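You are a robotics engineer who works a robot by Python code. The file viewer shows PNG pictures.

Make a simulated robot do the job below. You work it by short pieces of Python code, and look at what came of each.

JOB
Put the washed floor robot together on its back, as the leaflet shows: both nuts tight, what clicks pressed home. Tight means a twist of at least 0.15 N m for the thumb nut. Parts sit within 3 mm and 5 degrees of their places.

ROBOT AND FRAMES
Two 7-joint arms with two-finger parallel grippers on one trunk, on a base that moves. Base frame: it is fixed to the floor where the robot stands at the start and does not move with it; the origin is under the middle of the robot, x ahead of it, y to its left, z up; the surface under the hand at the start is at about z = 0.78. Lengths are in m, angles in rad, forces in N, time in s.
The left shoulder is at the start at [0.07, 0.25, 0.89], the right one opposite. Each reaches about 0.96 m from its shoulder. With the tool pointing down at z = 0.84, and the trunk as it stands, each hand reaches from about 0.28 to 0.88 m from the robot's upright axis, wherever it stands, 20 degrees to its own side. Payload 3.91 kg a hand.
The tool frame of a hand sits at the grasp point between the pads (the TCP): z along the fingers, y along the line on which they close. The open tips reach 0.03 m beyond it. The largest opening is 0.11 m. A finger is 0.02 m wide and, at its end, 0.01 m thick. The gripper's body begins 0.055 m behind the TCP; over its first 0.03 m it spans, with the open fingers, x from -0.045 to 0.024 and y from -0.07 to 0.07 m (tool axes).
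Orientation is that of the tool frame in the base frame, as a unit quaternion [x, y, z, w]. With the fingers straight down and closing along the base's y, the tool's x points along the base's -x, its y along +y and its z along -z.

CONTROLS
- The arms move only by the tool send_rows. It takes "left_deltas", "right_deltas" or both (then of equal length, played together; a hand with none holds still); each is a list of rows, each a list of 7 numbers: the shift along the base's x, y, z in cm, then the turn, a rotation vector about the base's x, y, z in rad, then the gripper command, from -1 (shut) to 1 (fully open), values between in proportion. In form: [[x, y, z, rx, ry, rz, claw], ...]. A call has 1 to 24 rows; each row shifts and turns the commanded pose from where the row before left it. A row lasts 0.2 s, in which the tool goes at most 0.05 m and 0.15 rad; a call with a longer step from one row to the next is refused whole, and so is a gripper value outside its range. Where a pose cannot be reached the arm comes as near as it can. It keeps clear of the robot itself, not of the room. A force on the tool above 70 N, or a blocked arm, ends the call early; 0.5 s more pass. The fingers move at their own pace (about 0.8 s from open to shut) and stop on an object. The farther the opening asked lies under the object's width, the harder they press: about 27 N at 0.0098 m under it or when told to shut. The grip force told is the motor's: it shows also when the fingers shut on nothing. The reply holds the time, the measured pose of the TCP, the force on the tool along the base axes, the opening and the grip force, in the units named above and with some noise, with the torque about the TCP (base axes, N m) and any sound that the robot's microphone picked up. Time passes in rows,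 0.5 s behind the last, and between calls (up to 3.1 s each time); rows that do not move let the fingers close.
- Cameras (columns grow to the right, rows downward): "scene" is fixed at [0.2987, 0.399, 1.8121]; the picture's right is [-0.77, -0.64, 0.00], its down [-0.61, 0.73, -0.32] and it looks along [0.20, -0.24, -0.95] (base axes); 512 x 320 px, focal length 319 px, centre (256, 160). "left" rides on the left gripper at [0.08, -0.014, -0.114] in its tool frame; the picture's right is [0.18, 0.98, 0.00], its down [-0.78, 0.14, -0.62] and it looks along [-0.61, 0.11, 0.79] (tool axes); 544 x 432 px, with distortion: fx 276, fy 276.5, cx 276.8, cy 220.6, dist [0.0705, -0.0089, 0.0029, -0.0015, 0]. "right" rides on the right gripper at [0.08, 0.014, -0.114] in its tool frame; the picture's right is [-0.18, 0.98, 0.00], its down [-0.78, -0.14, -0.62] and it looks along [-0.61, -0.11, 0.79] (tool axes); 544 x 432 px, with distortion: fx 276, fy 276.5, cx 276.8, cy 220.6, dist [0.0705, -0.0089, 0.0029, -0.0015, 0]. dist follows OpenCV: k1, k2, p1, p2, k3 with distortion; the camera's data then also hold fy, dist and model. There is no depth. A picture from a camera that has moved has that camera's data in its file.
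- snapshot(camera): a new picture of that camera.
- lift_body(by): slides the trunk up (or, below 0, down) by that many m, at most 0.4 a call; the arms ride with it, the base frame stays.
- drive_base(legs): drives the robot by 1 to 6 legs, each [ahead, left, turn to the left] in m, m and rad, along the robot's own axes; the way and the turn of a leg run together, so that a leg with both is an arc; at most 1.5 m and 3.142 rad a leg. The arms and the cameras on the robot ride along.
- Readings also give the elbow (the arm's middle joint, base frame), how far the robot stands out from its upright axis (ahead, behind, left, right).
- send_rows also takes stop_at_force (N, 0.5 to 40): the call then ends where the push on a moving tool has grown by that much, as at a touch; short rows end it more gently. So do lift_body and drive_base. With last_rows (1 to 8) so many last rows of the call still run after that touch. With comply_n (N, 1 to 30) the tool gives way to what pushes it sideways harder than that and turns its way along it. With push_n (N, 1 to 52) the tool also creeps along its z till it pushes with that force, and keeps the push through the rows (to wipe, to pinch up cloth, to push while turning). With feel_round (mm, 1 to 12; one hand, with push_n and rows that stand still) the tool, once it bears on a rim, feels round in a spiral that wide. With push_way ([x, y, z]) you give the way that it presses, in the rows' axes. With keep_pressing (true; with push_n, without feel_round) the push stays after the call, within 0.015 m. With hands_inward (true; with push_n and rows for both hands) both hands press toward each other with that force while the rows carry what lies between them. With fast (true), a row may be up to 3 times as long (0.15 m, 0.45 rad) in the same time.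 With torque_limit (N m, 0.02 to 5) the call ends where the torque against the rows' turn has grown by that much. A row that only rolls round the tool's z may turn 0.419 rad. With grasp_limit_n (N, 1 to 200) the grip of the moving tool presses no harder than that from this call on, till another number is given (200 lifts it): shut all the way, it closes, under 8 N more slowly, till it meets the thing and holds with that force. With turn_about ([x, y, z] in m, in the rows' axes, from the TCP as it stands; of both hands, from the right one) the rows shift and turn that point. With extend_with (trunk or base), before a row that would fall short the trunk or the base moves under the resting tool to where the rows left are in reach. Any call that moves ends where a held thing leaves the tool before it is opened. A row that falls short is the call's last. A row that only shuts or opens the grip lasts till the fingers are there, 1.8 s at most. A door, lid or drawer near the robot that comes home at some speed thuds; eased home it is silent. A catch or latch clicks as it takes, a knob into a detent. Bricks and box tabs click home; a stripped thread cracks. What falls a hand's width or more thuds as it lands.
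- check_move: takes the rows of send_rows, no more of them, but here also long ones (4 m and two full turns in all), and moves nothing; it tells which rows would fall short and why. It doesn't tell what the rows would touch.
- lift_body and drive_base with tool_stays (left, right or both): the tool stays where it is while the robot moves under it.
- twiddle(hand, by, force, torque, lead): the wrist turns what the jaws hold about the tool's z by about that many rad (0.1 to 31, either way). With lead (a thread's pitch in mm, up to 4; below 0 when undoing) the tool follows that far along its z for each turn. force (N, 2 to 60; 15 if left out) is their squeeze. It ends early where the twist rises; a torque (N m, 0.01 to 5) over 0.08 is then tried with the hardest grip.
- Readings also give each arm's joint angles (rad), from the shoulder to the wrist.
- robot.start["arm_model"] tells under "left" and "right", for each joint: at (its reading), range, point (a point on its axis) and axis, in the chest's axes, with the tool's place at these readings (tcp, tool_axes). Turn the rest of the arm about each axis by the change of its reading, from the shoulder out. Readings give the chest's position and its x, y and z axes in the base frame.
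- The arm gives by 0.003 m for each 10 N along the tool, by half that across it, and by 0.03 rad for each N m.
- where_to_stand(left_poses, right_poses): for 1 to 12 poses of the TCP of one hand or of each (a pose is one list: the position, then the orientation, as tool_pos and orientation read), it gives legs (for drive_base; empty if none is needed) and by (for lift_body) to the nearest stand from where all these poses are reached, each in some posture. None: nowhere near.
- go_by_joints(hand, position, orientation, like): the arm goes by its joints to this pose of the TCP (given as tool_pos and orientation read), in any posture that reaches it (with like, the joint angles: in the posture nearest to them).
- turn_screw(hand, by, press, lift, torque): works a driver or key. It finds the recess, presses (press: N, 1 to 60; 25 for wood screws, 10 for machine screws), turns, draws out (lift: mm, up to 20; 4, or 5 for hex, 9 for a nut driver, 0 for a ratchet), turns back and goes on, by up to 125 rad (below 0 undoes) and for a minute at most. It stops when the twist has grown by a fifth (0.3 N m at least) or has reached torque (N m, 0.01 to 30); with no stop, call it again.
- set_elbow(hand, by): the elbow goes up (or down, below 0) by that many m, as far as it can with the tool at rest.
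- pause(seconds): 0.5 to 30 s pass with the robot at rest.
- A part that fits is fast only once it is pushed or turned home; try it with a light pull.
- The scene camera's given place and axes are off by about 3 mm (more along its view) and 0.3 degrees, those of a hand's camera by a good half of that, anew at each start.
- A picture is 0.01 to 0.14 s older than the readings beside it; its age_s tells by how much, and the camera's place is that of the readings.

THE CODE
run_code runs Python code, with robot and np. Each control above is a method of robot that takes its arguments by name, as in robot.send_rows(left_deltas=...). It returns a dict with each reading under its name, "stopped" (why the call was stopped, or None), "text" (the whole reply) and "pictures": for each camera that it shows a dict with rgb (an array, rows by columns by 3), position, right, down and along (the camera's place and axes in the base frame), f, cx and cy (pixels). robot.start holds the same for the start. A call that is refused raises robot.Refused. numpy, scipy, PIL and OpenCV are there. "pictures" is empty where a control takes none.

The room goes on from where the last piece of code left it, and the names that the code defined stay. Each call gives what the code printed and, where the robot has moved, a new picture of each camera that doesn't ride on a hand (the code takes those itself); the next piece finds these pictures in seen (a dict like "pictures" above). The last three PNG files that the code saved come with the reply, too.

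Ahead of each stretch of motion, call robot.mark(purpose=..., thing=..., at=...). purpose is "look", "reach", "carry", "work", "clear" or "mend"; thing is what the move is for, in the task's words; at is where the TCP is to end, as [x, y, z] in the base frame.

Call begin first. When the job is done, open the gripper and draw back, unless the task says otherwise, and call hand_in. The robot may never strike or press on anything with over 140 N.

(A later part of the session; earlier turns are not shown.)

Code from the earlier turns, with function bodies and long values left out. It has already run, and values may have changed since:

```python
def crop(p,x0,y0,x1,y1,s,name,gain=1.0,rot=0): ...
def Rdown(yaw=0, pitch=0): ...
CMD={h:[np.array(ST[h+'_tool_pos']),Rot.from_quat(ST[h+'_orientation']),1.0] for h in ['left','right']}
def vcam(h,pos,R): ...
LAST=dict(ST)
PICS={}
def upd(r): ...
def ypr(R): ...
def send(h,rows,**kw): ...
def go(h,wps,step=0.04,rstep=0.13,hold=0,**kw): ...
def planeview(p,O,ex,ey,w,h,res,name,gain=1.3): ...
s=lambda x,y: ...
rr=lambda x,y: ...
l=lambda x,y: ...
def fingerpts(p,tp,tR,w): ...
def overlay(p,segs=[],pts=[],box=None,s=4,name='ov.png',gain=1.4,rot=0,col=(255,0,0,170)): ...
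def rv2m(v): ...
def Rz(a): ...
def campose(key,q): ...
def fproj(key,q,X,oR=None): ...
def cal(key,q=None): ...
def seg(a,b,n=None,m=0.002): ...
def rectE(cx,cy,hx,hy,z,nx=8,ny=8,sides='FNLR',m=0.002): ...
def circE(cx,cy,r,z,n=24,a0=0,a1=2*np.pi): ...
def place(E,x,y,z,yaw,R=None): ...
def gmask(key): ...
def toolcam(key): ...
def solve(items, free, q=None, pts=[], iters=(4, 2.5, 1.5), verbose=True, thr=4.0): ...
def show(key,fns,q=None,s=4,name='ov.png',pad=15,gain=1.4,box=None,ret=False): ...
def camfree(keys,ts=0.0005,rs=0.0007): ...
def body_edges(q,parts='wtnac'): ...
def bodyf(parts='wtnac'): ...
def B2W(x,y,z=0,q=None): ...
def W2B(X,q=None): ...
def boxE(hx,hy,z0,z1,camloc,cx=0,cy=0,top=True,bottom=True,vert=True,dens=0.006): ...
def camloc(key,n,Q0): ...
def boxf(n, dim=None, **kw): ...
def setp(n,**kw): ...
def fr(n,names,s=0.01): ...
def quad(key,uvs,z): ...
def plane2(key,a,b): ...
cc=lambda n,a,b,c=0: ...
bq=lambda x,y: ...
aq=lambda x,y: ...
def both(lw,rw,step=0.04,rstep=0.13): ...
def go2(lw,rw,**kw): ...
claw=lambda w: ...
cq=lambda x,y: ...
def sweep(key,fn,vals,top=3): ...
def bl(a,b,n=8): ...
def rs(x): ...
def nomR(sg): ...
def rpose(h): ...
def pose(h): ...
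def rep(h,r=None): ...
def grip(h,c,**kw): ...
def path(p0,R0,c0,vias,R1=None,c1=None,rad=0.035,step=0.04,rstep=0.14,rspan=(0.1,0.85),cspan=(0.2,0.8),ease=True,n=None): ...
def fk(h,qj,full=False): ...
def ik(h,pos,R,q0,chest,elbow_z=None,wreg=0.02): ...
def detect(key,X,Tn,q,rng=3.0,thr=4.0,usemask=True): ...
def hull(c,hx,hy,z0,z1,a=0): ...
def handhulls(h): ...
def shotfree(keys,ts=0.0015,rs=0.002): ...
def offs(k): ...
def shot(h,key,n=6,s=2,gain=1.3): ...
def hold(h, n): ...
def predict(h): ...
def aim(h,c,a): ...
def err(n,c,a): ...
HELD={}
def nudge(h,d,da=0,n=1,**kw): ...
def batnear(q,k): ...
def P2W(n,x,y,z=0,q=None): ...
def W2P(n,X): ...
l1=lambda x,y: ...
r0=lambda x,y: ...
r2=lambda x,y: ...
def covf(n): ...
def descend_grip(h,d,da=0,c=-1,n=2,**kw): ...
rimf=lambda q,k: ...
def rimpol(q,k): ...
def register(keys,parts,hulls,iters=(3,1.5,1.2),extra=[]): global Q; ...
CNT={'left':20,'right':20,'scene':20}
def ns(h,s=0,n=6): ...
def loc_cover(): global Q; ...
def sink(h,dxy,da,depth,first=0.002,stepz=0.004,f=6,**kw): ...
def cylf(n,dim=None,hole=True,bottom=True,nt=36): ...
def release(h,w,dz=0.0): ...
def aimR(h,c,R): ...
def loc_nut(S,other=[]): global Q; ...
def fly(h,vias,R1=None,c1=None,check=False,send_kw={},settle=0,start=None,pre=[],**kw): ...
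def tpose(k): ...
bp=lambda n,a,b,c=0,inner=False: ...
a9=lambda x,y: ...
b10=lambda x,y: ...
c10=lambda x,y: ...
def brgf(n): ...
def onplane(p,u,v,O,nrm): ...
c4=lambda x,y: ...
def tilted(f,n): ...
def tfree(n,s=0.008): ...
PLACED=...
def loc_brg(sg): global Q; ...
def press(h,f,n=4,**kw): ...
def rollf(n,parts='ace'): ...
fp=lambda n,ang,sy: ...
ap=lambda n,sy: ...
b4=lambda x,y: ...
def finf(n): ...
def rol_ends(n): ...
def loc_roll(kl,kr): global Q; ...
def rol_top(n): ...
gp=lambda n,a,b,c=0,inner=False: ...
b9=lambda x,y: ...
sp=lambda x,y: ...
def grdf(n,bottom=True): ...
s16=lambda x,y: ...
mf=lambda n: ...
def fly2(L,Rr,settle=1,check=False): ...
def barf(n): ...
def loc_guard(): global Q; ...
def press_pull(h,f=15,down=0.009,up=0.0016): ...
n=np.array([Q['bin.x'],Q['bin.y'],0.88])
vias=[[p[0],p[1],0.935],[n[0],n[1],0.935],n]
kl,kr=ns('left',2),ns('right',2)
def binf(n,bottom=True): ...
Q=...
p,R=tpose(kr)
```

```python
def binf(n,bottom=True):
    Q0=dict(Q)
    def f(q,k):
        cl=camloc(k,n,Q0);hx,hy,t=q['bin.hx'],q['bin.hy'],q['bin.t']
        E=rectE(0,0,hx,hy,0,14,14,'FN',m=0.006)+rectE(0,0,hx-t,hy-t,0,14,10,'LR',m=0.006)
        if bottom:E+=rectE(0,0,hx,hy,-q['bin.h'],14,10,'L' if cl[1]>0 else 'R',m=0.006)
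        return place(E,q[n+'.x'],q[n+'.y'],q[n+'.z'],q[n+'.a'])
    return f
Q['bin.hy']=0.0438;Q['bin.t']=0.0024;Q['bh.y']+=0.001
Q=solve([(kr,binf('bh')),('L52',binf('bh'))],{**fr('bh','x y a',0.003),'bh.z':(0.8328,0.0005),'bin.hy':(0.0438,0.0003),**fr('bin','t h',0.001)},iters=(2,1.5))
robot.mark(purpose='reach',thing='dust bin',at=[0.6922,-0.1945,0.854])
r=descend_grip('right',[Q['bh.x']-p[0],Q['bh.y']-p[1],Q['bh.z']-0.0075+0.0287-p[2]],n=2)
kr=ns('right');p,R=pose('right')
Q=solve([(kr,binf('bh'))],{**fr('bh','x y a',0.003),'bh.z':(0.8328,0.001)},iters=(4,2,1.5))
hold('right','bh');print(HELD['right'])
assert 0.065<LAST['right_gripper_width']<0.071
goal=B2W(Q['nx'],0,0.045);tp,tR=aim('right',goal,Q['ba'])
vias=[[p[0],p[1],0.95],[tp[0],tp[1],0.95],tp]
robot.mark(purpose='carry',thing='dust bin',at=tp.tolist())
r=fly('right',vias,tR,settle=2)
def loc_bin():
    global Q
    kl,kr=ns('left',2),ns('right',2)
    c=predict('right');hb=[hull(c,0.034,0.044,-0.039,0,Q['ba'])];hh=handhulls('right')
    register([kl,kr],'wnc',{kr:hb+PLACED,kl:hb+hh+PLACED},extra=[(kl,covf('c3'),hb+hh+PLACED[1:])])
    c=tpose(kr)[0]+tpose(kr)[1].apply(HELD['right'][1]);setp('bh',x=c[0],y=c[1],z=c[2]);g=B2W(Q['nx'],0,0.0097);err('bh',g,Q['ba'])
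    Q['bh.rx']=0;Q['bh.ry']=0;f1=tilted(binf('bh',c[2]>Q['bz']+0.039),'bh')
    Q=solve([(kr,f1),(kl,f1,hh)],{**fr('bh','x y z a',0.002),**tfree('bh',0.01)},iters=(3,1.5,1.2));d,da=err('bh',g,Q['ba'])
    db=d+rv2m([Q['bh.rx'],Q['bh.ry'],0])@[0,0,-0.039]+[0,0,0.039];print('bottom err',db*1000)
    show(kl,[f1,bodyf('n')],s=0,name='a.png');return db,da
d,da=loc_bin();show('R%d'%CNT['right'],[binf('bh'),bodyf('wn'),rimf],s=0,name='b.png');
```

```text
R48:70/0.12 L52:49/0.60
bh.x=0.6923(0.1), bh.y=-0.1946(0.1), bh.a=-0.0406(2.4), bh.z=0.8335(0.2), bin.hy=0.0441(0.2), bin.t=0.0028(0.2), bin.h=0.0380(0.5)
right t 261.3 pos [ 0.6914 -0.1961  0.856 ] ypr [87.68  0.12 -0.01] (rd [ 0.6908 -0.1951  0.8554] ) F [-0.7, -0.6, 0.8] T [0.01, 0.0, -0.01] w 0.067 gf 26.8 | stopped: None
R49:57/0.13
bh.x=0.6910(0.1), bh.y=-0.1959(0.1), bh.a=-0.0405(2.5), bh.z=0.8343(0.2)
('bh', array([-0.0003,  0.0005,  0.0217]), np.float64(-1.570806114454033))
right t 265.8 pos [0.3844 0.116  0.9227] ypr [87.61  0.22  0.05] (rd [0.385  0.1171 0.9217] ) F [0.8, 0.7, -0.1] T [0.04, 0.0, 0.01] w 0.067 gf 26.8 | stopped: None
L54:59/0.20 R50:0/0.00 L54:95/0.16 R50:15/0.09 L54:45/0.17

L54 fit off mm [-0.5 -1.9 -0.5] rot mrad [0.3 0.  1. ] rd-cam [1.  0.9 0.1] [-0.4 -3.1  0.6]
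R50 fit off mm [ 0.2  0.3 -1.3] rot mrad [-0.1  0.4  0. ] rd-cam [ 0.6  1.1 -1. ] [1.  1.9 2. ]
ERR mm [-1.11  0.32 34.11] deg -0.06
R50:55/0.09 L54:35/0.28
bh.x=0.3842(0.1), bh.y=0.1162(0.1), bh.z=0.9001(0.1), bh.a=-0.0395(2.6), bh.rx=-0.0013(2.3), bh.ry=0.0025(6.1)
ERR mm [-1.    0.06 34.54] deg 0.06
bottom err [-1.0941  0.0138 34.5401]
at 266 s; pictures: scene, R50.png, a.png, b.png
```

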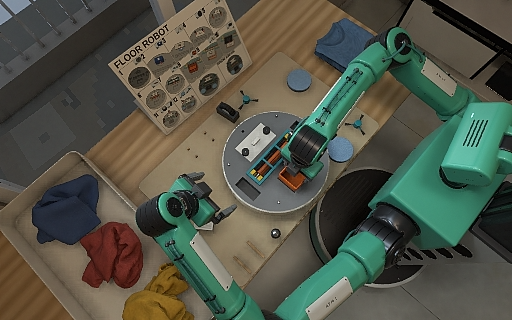

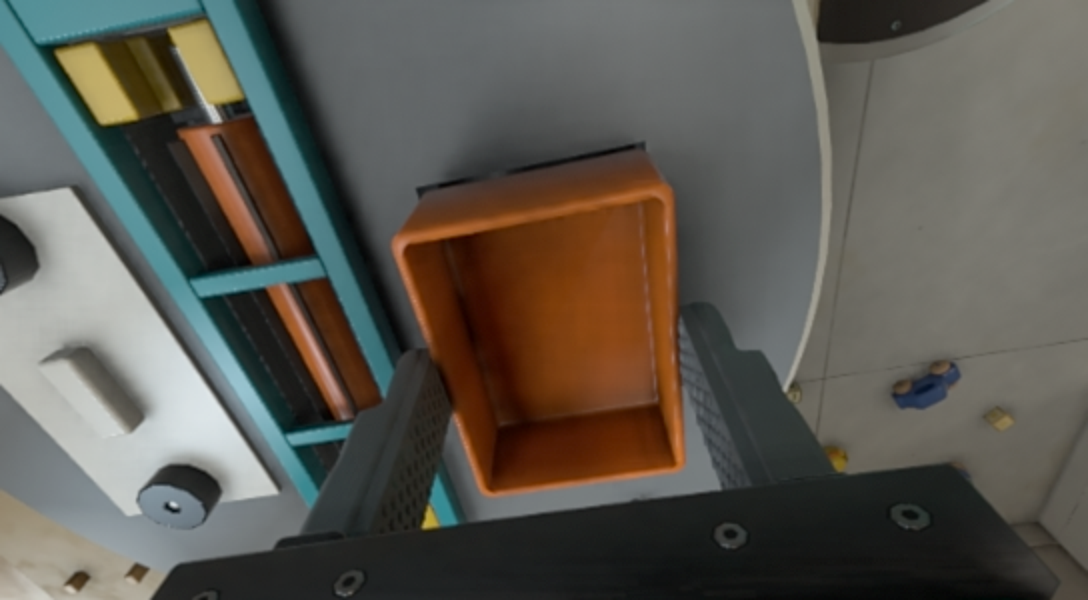

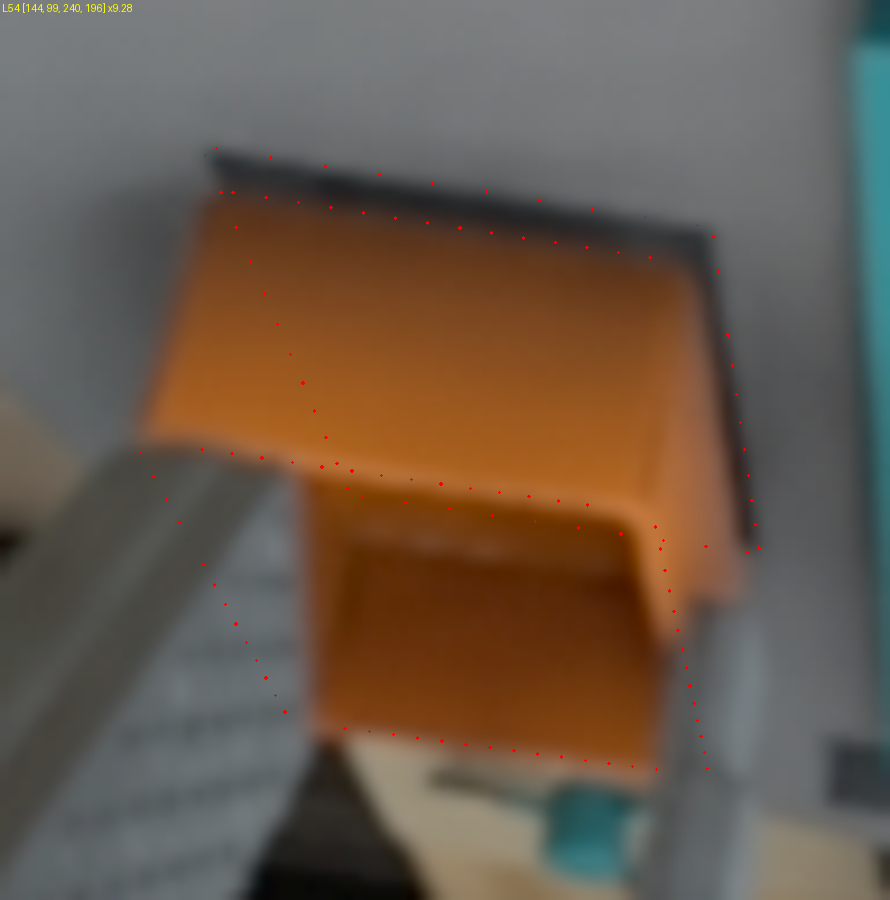

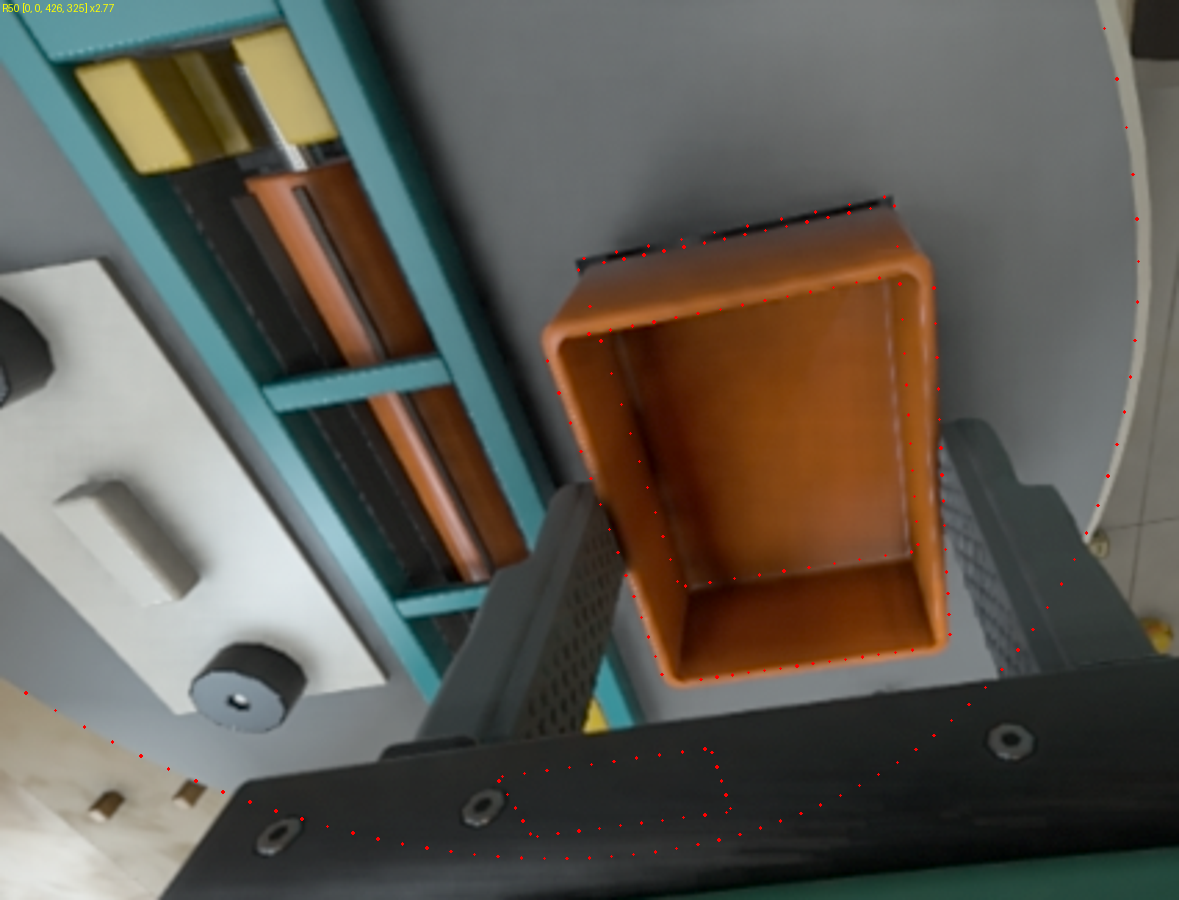

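```python
c=B2W(Q['tx'],0,0.0112);setp('gp',x=c[0],y=c[1],z=c[2],a=Q['ba']);Q['gp.rx']=0;Q['gp.ry']=0
GF=grdf('gp',False);GB=barf('gp')
Q=solve([('R47',GF),('R47',GB),('L53',GF)],fr('gp','x y z a',0.001),iters=(2,1.5),verbose=False) if False else Q
Q=solve([('R47',GF),('R47',GB)],fr('gp','x y z a',0.001),iters=(2,1.5));err('gp',c,Q['ba'])
kr='R50';kl='L54'
c=np.array([Q['bh.x'],Q['bh.y'],Q['bh.z']]);hb=[hull(c,0.034,0.044,-0.039,0,Q['ba'])]
wn=lambda q,k:place(rectE(q['nx'],0,q['nhx'],q['nhy'],0,10,12,'R'),q['bx'],q['by'],q['bz'],q['ba'])
Q=solve([(kr,GF,hb),(kr,GB,hb),(kr,rimf,hb+PLACED),(kr,covf('c3'),hb+PLACED[1:]),(kr,wn)],shotfree([kr]),iters=(2,1.2,1.2));offs(kr)
f1=tilted(binf('bh'),'bh')
Q=solve([(kr,f1),(kl,f1,handhulls('right'))],{**fr('bh','x y z a',0.002),**tfree('bh',0.01)},iters=(2,1.5,1.2));d,da=err('bh',B2W(Q['nx'],0,0.0097),Q['ba'])
show(kr,[f1,wn],s=0,name='a.png',box=(195,60,340,130));
```

```text
R47:55/0.23 R47:32/0.20
gp.x=0.4722(0.1), gp.y=0.1131(0.1), gp.z=0.8665(0.2), gp.a=-0.0404(1.3)
ERR mm [ 0.19  0.55 -0.51] deg 0.01
R50:57/0.32 R50:16/0.19 R50:15/0.17 R50:31/0.07 R50:9/0.05

R50 fit off mm [-0.8  0.6 -1.7] rot mrad [-1.2 -3.1  0.5] rd-cam [ 0.6  1.1 -1. ] [1.  1.9 2. ]
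R50:55/0.22 L54:35/0.29
bh.x=0.3837(0.1), bh.y=0.1163(0.1), bh.z=0.8999(0.2), bh.a=-0.0375(2.8), bh.rx=-0.0027(2.5), bh.ry=0.0028(6.7)
ERR mm [-1.5   0.16 34.4 ] deg 0.17
at 266 s; pictures: a.png
```

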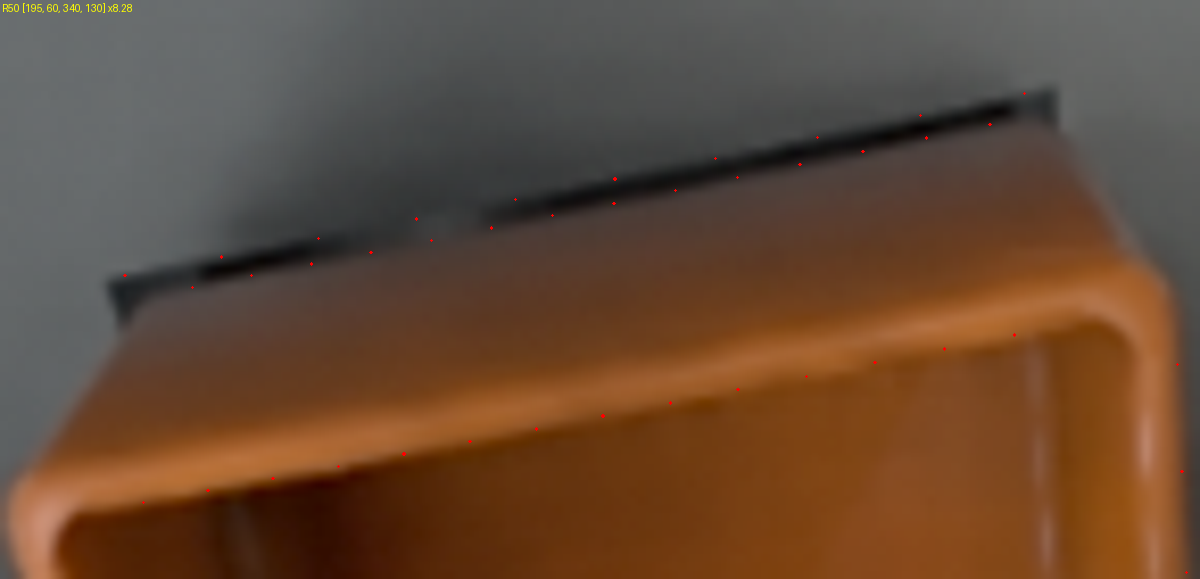

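```python
robot.mark(purpose='carry',thing='dust bin',at=[0.3855,0.116,0.887])
r=sink('right',[0.00125,-0.0001],-0.001,0.039,first=0.003,stepz=0.004,f=6)
def loc_bin():
    global Q
    kl,kr=ns('left',2),ns('right',2)
    c=predict('right');hb=[hull(c,0.034,0.044,-0.039,0,Q['ba'])];hh=handhulls('right')
    register([kl,kr],'wnc',{kr:hb+PLACED,kl:hb+hh+PLACED},extra=[(kl,covf('c3'),hb+hh+PLACED[1:]),(kr,GF,hb),(kr,GB,hb),(kr,covf('c3'),hb+PLACED[1:])])
    c=tpose(kr)[0]+tpose(kr)[1].apply(HELD['right'][1]);setp('bh',x=c[0],y=c[1],z=c[2]);g=B2W(Q['nx'],0,0.0097);err('bh',g,Q['ba'])
    Q['bh.rx']=0;Q['bh.ry']=0;f1=tilted(binf('bh',c[2]>Q['bz']+0.038),'bh')
    Q=solve([(kr,f1),(kl,f1,hh)],{**fr('bh','x y z a',0.002),**tfree('bh',0.01)},iters=(3,1.5,1.2));d,da=err('bh',g,Q['ba'])
    return d,da
d,da=loc_bin()
```

```text
right t 268.8 pos [0.3869 0.1159 0.8887] ypr [87.64  0.2  -0.02] (rd [0.3869 0.1152 0.8868] ) F [-0.6, -1.2, 0.5] T [0.02, 0.01, -0.01] w 0.067 gf 27.4 | stopped: stopped in row 12 (right hand): the force on the tool changed by as much as was asked; the commanded pose now lies on the row's line, as far along as the tool got
   >> stopped in row 12 (right hand): the force on the tool changed by as much as was asked; the commanded pose now lies on the row's line, as far along as the tool got
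L55:42/0.20 R51:0/0.00 L55:97/0.16 R51:11/0.08 L55:45/0.17 R51:2/0.25 R51:16/0.15 R51:13/0.18

L55 fit off mm [-0.4 -1.9 -0.5] rot mrad [0.4 0.6 1.4] rd-cam [ 1.   0.9 -0.1] [-0.3 -3.2  0.6]
R51 fit off mm [ 0.4 -0.4 -0.2] rot mrad [-0.6  0.2  0.3] rd-cam [-0.  -0.7 -1.9] [0.7 3.1 1.6]
ERR mm [ 1.59 -0.45  1.21] deg -0.04
R51:44/0.09 L55:29/0.08
bh.x=0.3871(0.1), bh.y=0.1159(0.1), bh.z=0.8660(0.1), bh.a=-0.0405(2.6), bh.rx=0.0091(3.0), bh.ry=-0.0015(5.9)
ERR mm [ 1.91 -0.21  0.49] deg 0.0
at 269 s; pictures: scene, L55.png, R51.png
```

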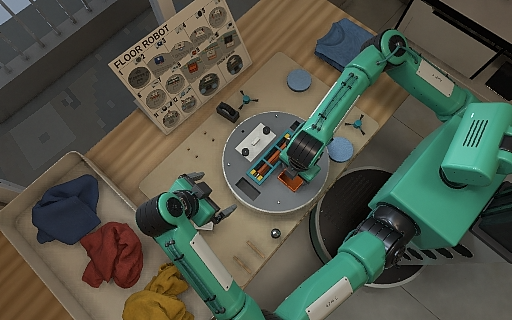

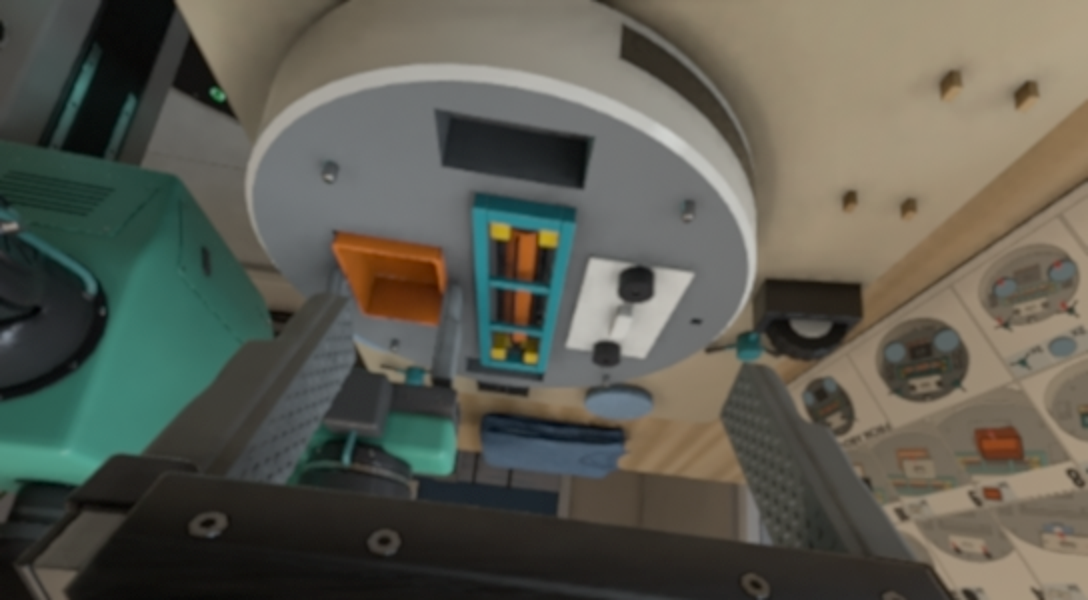

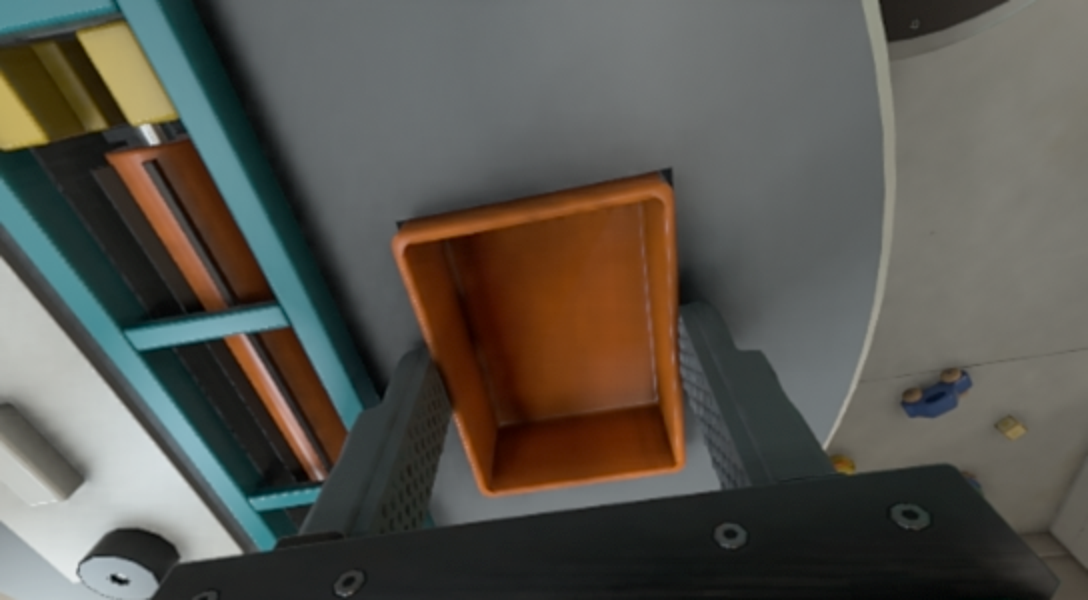

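```python
def press_off(h,f=18,down=0.010):
    c=float(CMD[h][2]);n=int(np.ceil(down/0.002))
    rows=[[0,0,float(-down/n*100),0,0,0,c]]*n+[[0,0,0,0,0,0,c]]
    return send(h,rows,stop_at_force=f,last_rows=1)
robot.mark(purpose='work',thing='dust bin',at=[0.3865,0.116,0.887])
r=press_off('right')
d,da=loc_bin()
setp('lid',x=0.4484,y=-0.168,z=0.80,a=-0.04,hx=0.0333,hy=0.0435,h=0.003)
c7=lambda x,y:(30+x/7,y/7)
pts=[('R0',cc('lid',-1,-1),*c7(448,720),1),('R0',cc('lid',-1,1),*c7(852,664),1),('R0',cc('lid',1,1),*c7(975,974),1),('R0',cc('lid',1,-1),*c7(613,1024),1),
('S1',cc('lid',1,-1),*sp(970,388),1),('S1',cc('lid',-1,-1),*sp(1073,466),1),('S1',cc('lid',-1,1),*sp(967,583),1),('S1',cc('lid',1,1),*sp(863,501),1)]
Q=solve([],{**fr('lid','x y z a'),**fr('lid','hx hy',0.0005)},pts=pts,iters=(1,))
crop(PICS['L53'],225,180,285,205,20,'a.png',1.6)
```

```text
right t 270.5 pos [0.387  0.1162 0.8887] ypr [87.65  0.18 -0.01] (rd [0.3869 0.1155 0.8868] ) F [-1.4, -0.3, 1.2] T [0.05, 0.02, -0.01] w 0.067 gf 27.0 | stopped: stopped in row 6 (right hand): the force on the tool changed by as much as was asked; the commanded pose now lies on the row's line, as far along as the tool got
   >> stopped in row 6 (right hand): the force on the tool changed by as much as was asked; the commanded pose now lies on the row's line, as far along as the tool got
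L56:42/0.19 R52:0/0.00 L56:97/0.07 R52:11/0.07 L56:45/0.17 R52:3/0.42 R52:16/0.18 R52:15/0.20

L56 fit off mm [-0.4 -1.8 -0.4] rot mrad [0.4 0.7 1.3] rd-cam [1.  1.  0.1] [-0.5 -3.   0.8]
R52 fit off mm [ 0.3 -0.3 -0.1] rot mrad [-0.8  0.2  0.6] rd-cam [-0.1 -0.7 -1.9] [1.8 1.6 1.5]
ERR mm [ 1.63 -0.14  1.23] deg -0.03
R52:44/0.08 L56:29/0.07
bh.x=0.3871(0.1), bh.y=0.1162(0.1), bh.z=0.8660(0.1), bh.a=-0.0398(2.7), bh.rx=0.0094(3.0), bh.ry=-0.0016(5.9)
ERR mm [1.95 0.1  0.51] deg 0.04

pts [[0.1, 0.1], [-0.5, 0.5], [0.1, 0.1], [0.1, -0.4], [-0.0, 0.2], [0.2, 0.2], [0.1, 0.3], [-0.1, 0.4]]
lid.x=0.4472(1.3), lid.y=-0.1654(3.1), lid.z=0.8034(5.4), lid.a=-0.0368(12.3), lid.hx=0.0334(0.4), lid.hy=0.0436(0.4)
at 270 s; pictures: scene, L56.png, R52.png, a.png
```

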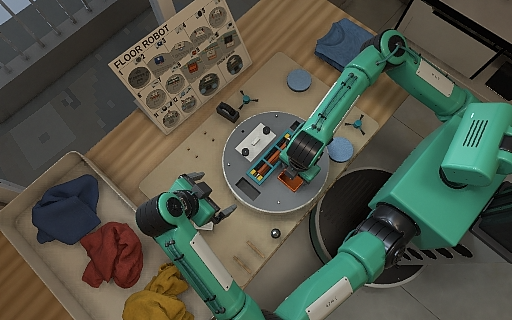

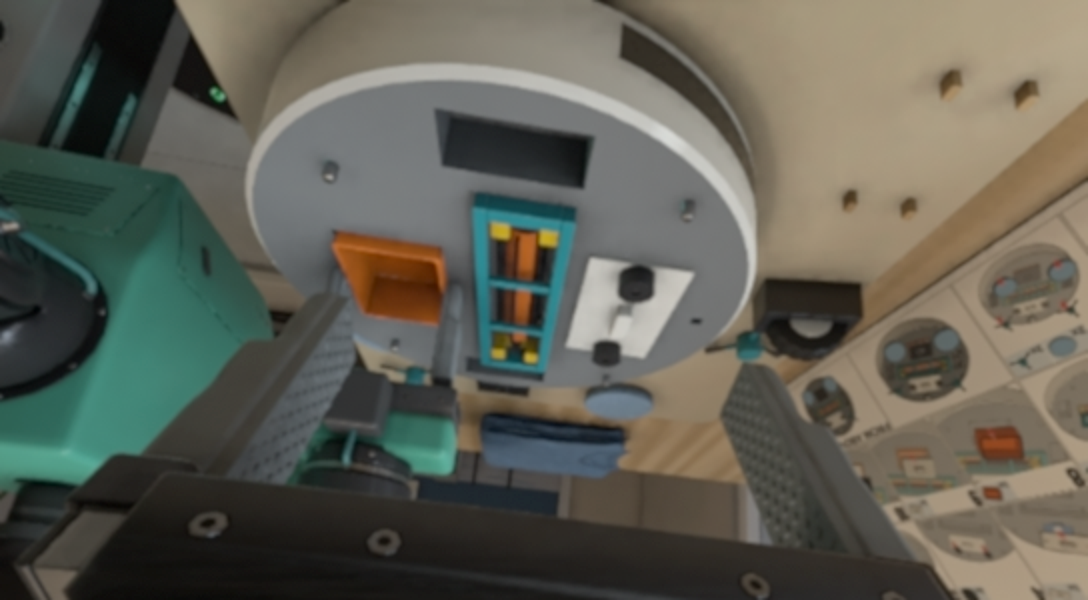

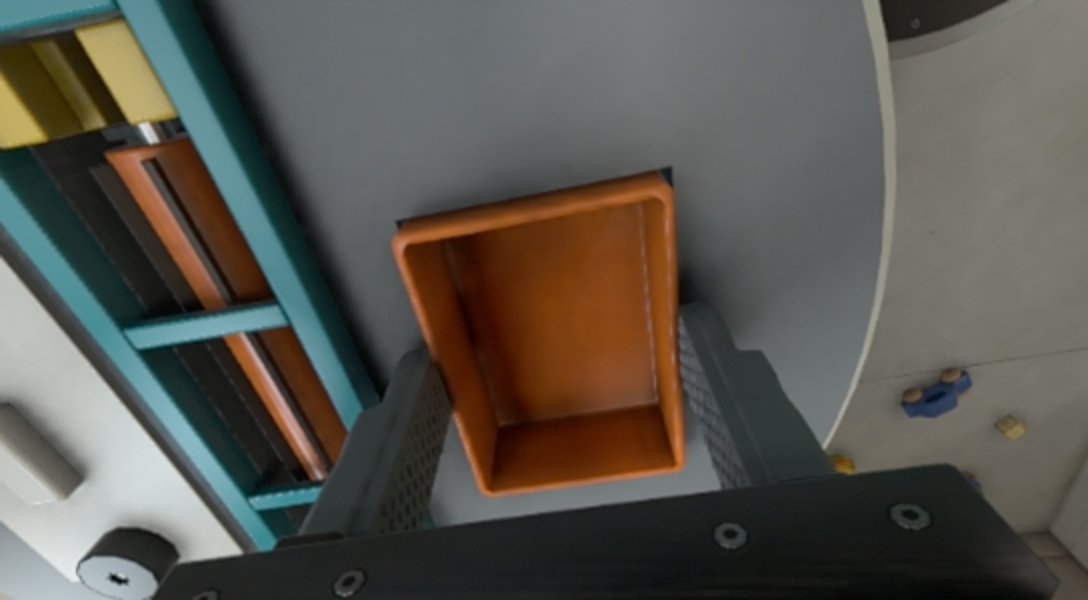

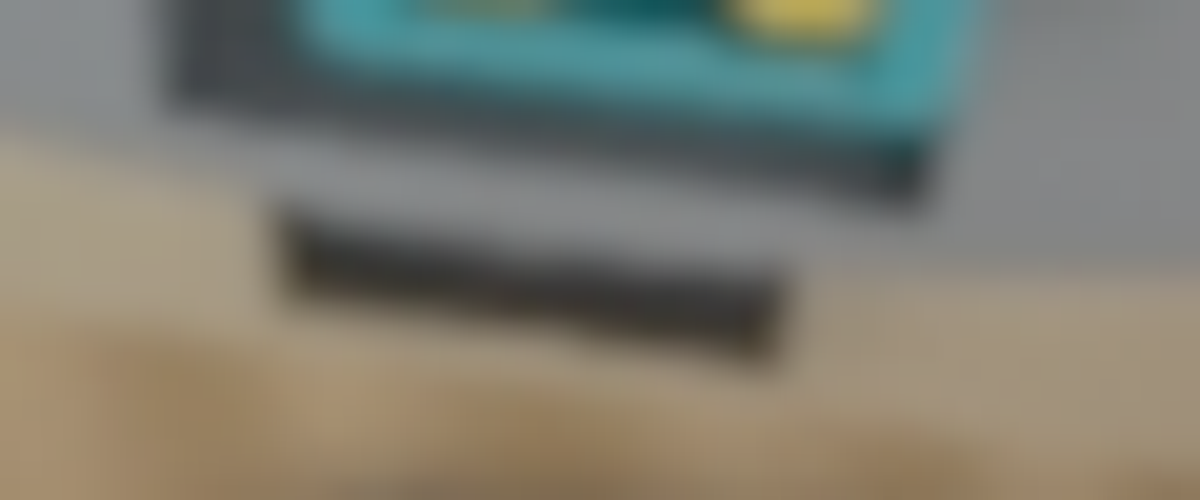

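```python
kr='R52'
print(fproj(kr,Q,np.array([B2W(Q['nx']+Q['nhx'],-Q['nhy']),B2W(Q['nx']-Q['nhx'],-Q['nhy'])])))
show(kr,[binf('bh',False),bodyf('n')],s=0,name='a.png',box=(188,70,348,135));
show('L56',[binf('bh',False),bodyf('n')],s=0,name='b.png');
```

```text
[[200.8139 110.2045]
 [337.7767  83.3511]]
at 270 s; pictures: a.png, b.png
```

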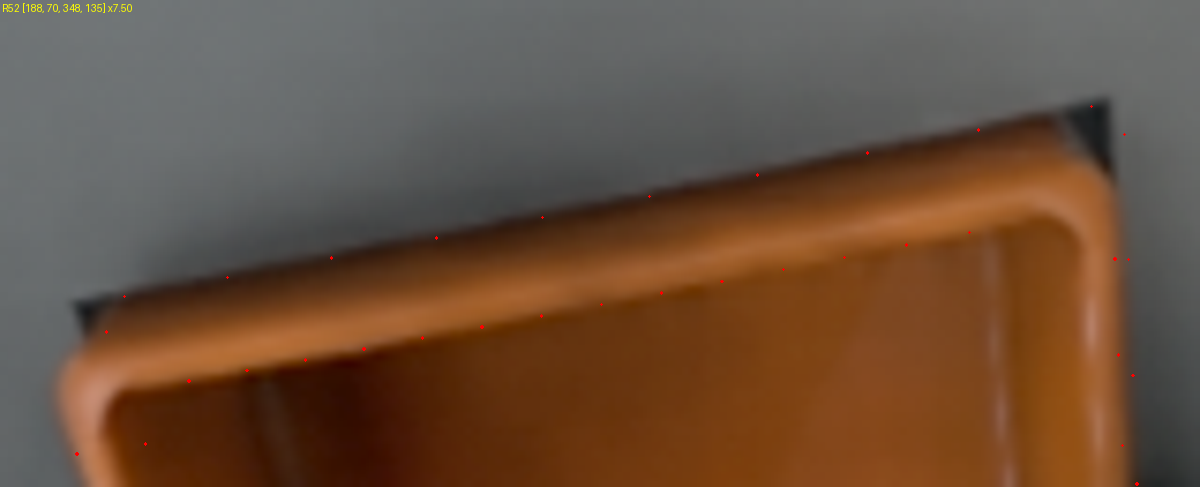

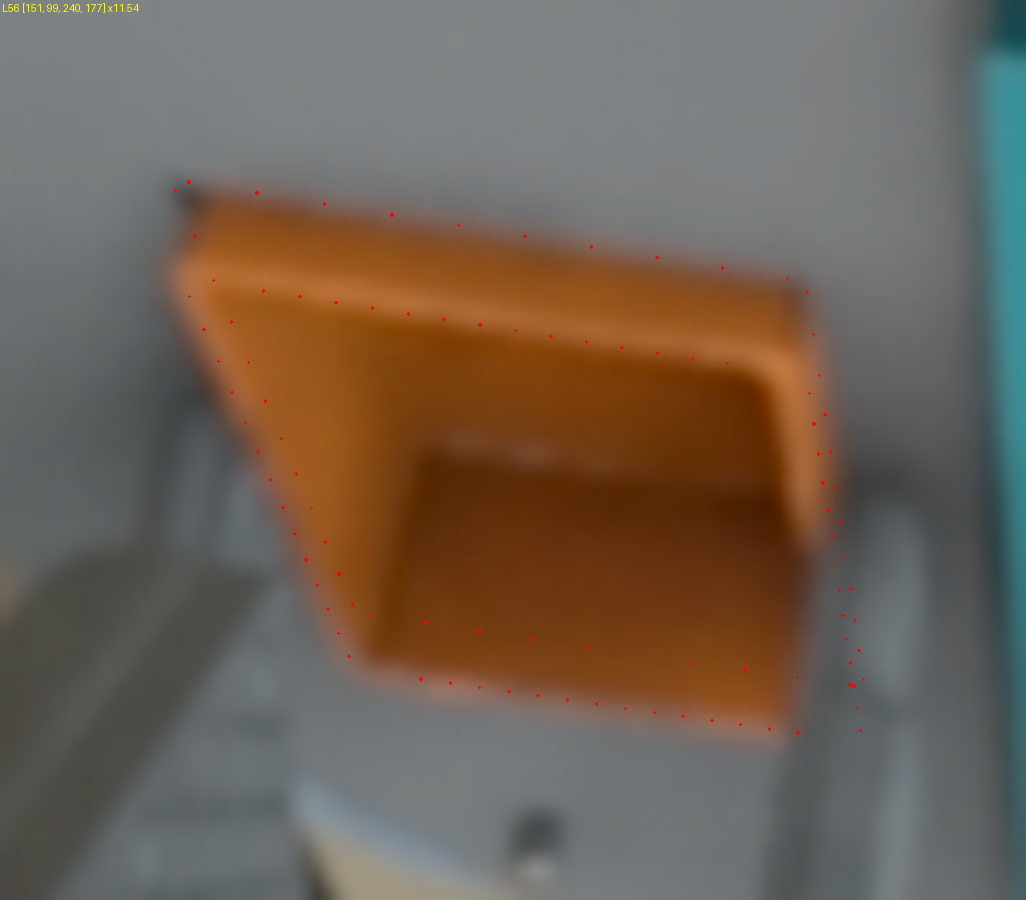

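```python
robot.mark(purpose='clear',thing='dust bin',at=[0.3865,0.116,0.93])
r=release('right',0.075)
p,R=pose('right');n=np.array([Q['lid.x'],Q['lid.y'],0.875]);f_=np.array([Q['fil.x'],Q['fil.y'],0.865])
robot.mark(purpose='reach',thing='filter',at=f_.tolist())
r=fly2(dict(vias=[[f_[0],f_[1],0.94],f_],R1=Rdown(-np.pi/2+Q['fil.a']),c1=claw(0.036),start=tpose('L56'),rspan=(0,0.75)),
       dict(vias=[[p[0],p[1],0.93],[n[0],n[1],0.93],n],R1=Rdown(np.pi/2-0.04),c1=claw(0.036),cspan=(0.35,0.9)))
kl,kr=ns('left',2),ns('right',2);KLID=kr
setp('fh',x=Q['fil.x'],y=Q['fil.y'],z=Q['fil.z'],a=Q['fil.a'])
Q=solve([(kl,boxf('fh','fil',vert=False))],{**fr('fh','x y a',0.003),'fh.z':(0.8084,0.001)},iters=(4,2,1.5))
show(kl,[boxf('fh','fil',vert=False)],s=0,name='a.png');
```

```text
right t 271.0 pos [0.3872 0.1147 0.8854] ypr [87.71  0.13  0.18] (rd [0.3871 0.1162 0.8861] ) F [0.4, 0.1, -0.4] T [0.07, 0.0, 0.01] w 0.0748 gf 0.1 | stopped: None
left t 274.4 pos [0.5255 0.3916 0.8653] ypr [-55.66   0.03  -0.17] (rd [0.5248 0.3917 0.8649] ) F [-0.4, -0.1, 0.4] T [-0.02, 0.04, 0.01] w 0.036 gf 0.2 | stopped: None
right t 274.4 pos [ 0.447  -0.1619  0.8772] ypr [87.7  -0.29 -0.06] (rd [ 0.4467 -0.1622  0.877 ] ) F [-0.1, 0.3, -0.1] T [0.01, 0.02, 0.04] w 0.0363 gf 0.1 | stopped: None
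L57:33/0.14
fh.x=0.5256(0.2), fh.y=0.3905(0.1), fh.a=0.6045(4.5), fh.z=0.8095(0.4)
at 274 s; pictures: scene, L57.png, R53.png, a.png
```

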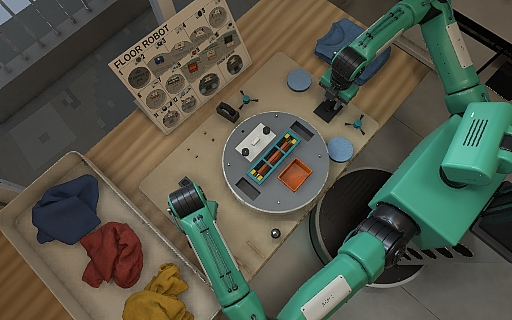

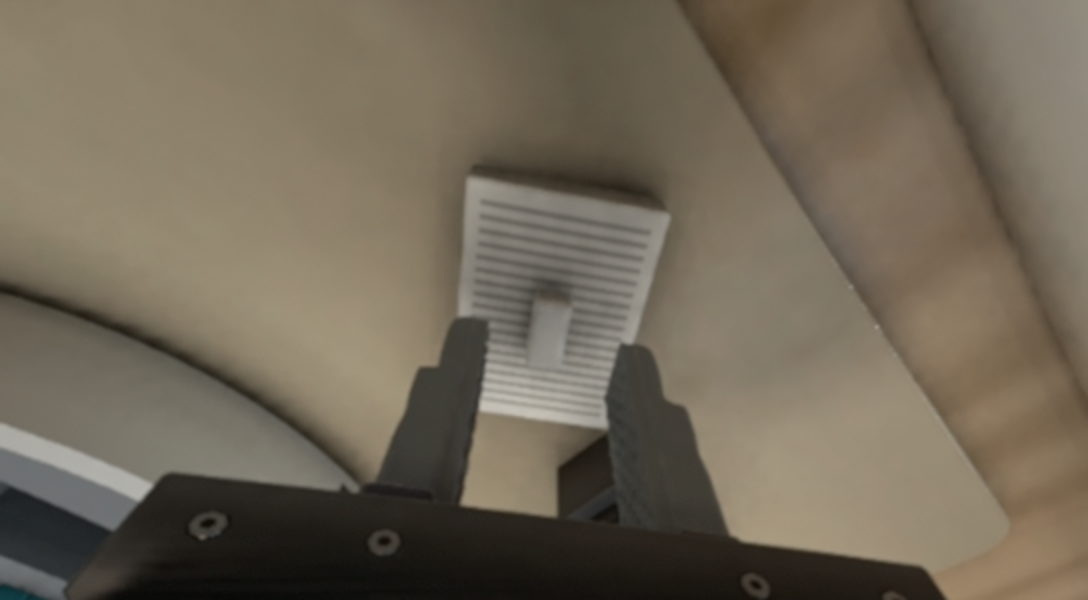

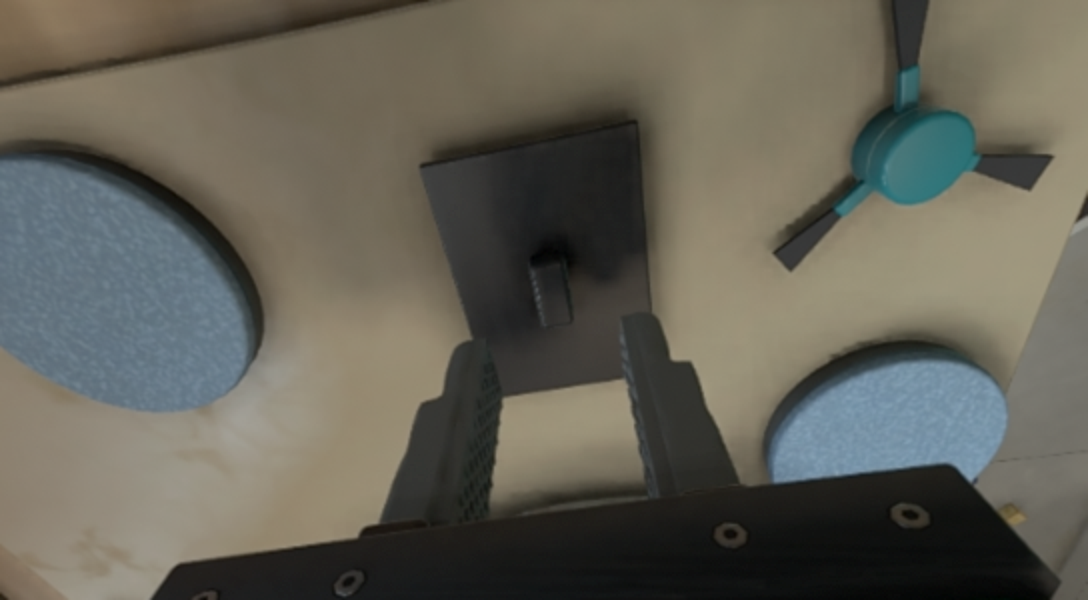

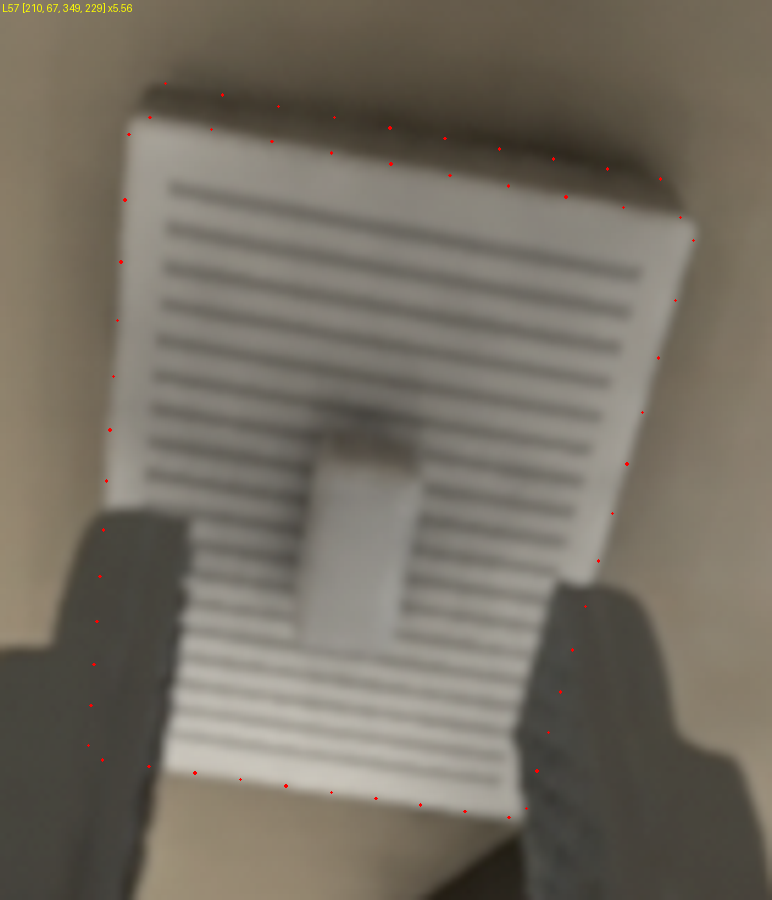

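```python
p,R=pose('left')
robot.mark(purpose='reach',thing='filter',at=[0.5256,0.3905,0.84])
r=descend_grip('left',[Q['fh.x']-p[0],Q['fh.y']-p[1],Q['fh.z']+0.002+0.0287-p[2]],da=Q['fh.a']-np.pi/2-ypr(R)[0])
kl=ns('left');p,R=pose('left')
Q=solve([(kl,boxf('fh','fil',vert=False))],{**fr('fh','x y a',0.003),'fh.z':(0.809,0.001)},iters=(4,2,1.5))
hold('left','fh');print(HELD['left'])
assert 0.009<LAST['left_gripper_width']<0.015
c=B2W(Q['nx']+0.0005,0,0.0102);setp('bp',x=c[0],y=c[1],z=c[2],a=Q['ba'])
goal=B2W(Q['nx']+0.0005,0,0.031);tp,tR=aim('left',goal,Q['ba'])
vias=[[p[0],p[1],0.945],[tp[0],tp[1],0.945],tp]
robot.mark(purpose='carry',thing='filter',at=tp.tolist())
r=fly('left',vias,tR,settle=2)
kl=ns('left',2)
```

```text
left t 275.7 pos [0.5254 0.3899 0.8388] ypr [-55.17   0.16   0.19] (rd [0.5254 0.3907 0.839 ] ) F [-0.5, -0.4, -0.4] T [0.01, -0.05, -0.03] w 0.0108 gf 26.8 | stopped: None
L58:29/0.11
fh.x=0.5252(0.2), fh.y=0.3903(0.1), fh.a=0.6046(4.2), fh.z=0.8085(0.4)
('fh', array([ 0.0004, -0.    ,  0.0303]), np.float64(1.5675598207389643))
left t 278.9 pos [0.3866 0.1181 0.9179] ypr [-92.11  -0.05   0.03] (rd [0.3881 0.1192 0.9181] ) F [0.7, 0.1, -1.5] T [0.0, 0.02, 0.02] w 0.0108 gf 26.9 | stopped: None
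at 279 s; pictures: scene, L59.png
```

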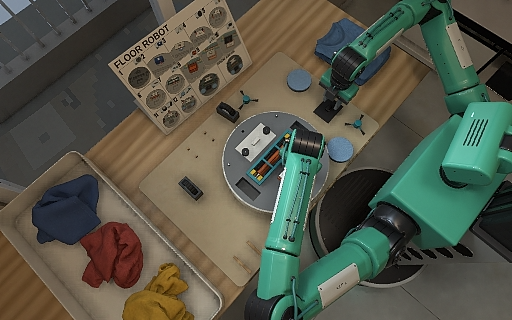

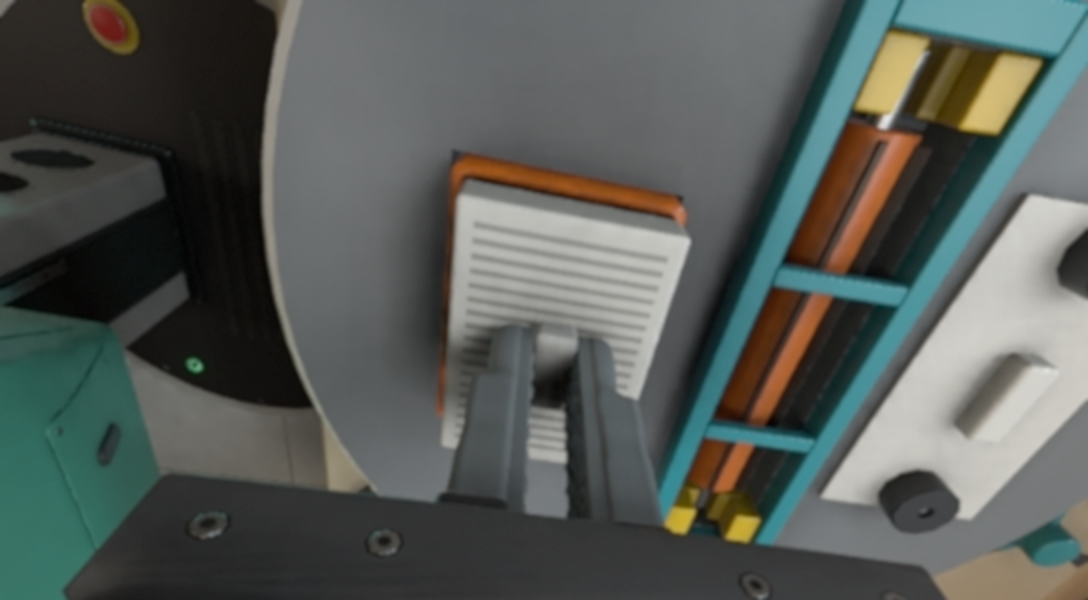

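```python
c=predict('left');hb=[hull(c,0.030,0.040,-0.015,0,Q['ba'])]
pts=[(kl,lambda q:B2W(q['nx']-q['nhx'],q['nhy'],0,q),453/2,150/2,1),(kl,lambda q:B2W(q['nx']+q['nhx'],q['nhy'],0,q),683/2,194/2,1)]
Q=solve([(kl,covf('c3'),hb+PLACED[1:]),(kl,GB,hb)],shotfree([kl]),pts=pts,iters=(4,2))
Q=solve([(kl,covf('c3'),hb+PLACED[1:]),(kl,GB,hb),(kl,GF,hb),(kl,rimf,hb+PLACED)],shotfree([kl]),pts=pts,iters=(1.5,1.2));offs(kl)
c=tpose(kl)[0]+tpose(kl)[1].apply(HELD['left'][1]);setp('fh',x=c[0],y=c[1],z=c[2])
ff=boxf('fh','fil',vert=False)
Q=solve([(kl,ff)],{**fr('fh','x y a',0.003),'fh.z':(None,0.0005)},iters=(2,1.5));d,da=err('fh',B2W(Q['nx']+0.0005,0,0.0102),Q['ba'])
show(kl,[ff,binf('bp',False)],s=0,name='a.png');show(kl,[GF,GB,rimf,covf('c3')],s=0,name='b.png');
```

```text
L59:32/0.13 L59:32/0.50
pts [[-0.7, 0.7], [0.1, 2.4]]

L59:32/0.20 L59:32/0.71 L59:76/0.30 L59:24/0.35
pts [[-0.5, 0.7], [0.5, 2.2]]

L59 fit off mm [-0.7 -0.2 -0.7] rot mrad [-1.1 -3.8  1. ] rd-cam [1.5 1.1 0.2] [0.9 0.4 0.1]
L59:33/0.12
fh.x=0.3865(0.1), fh.y=0.1184(0.1), fh.a=-0.0392(3.8), fh.z=0.8872(0.3)
ERR mm [ 0.82  2.29 21.18] deg 0.07
at 279 s; pictures: a.png, b.png
```

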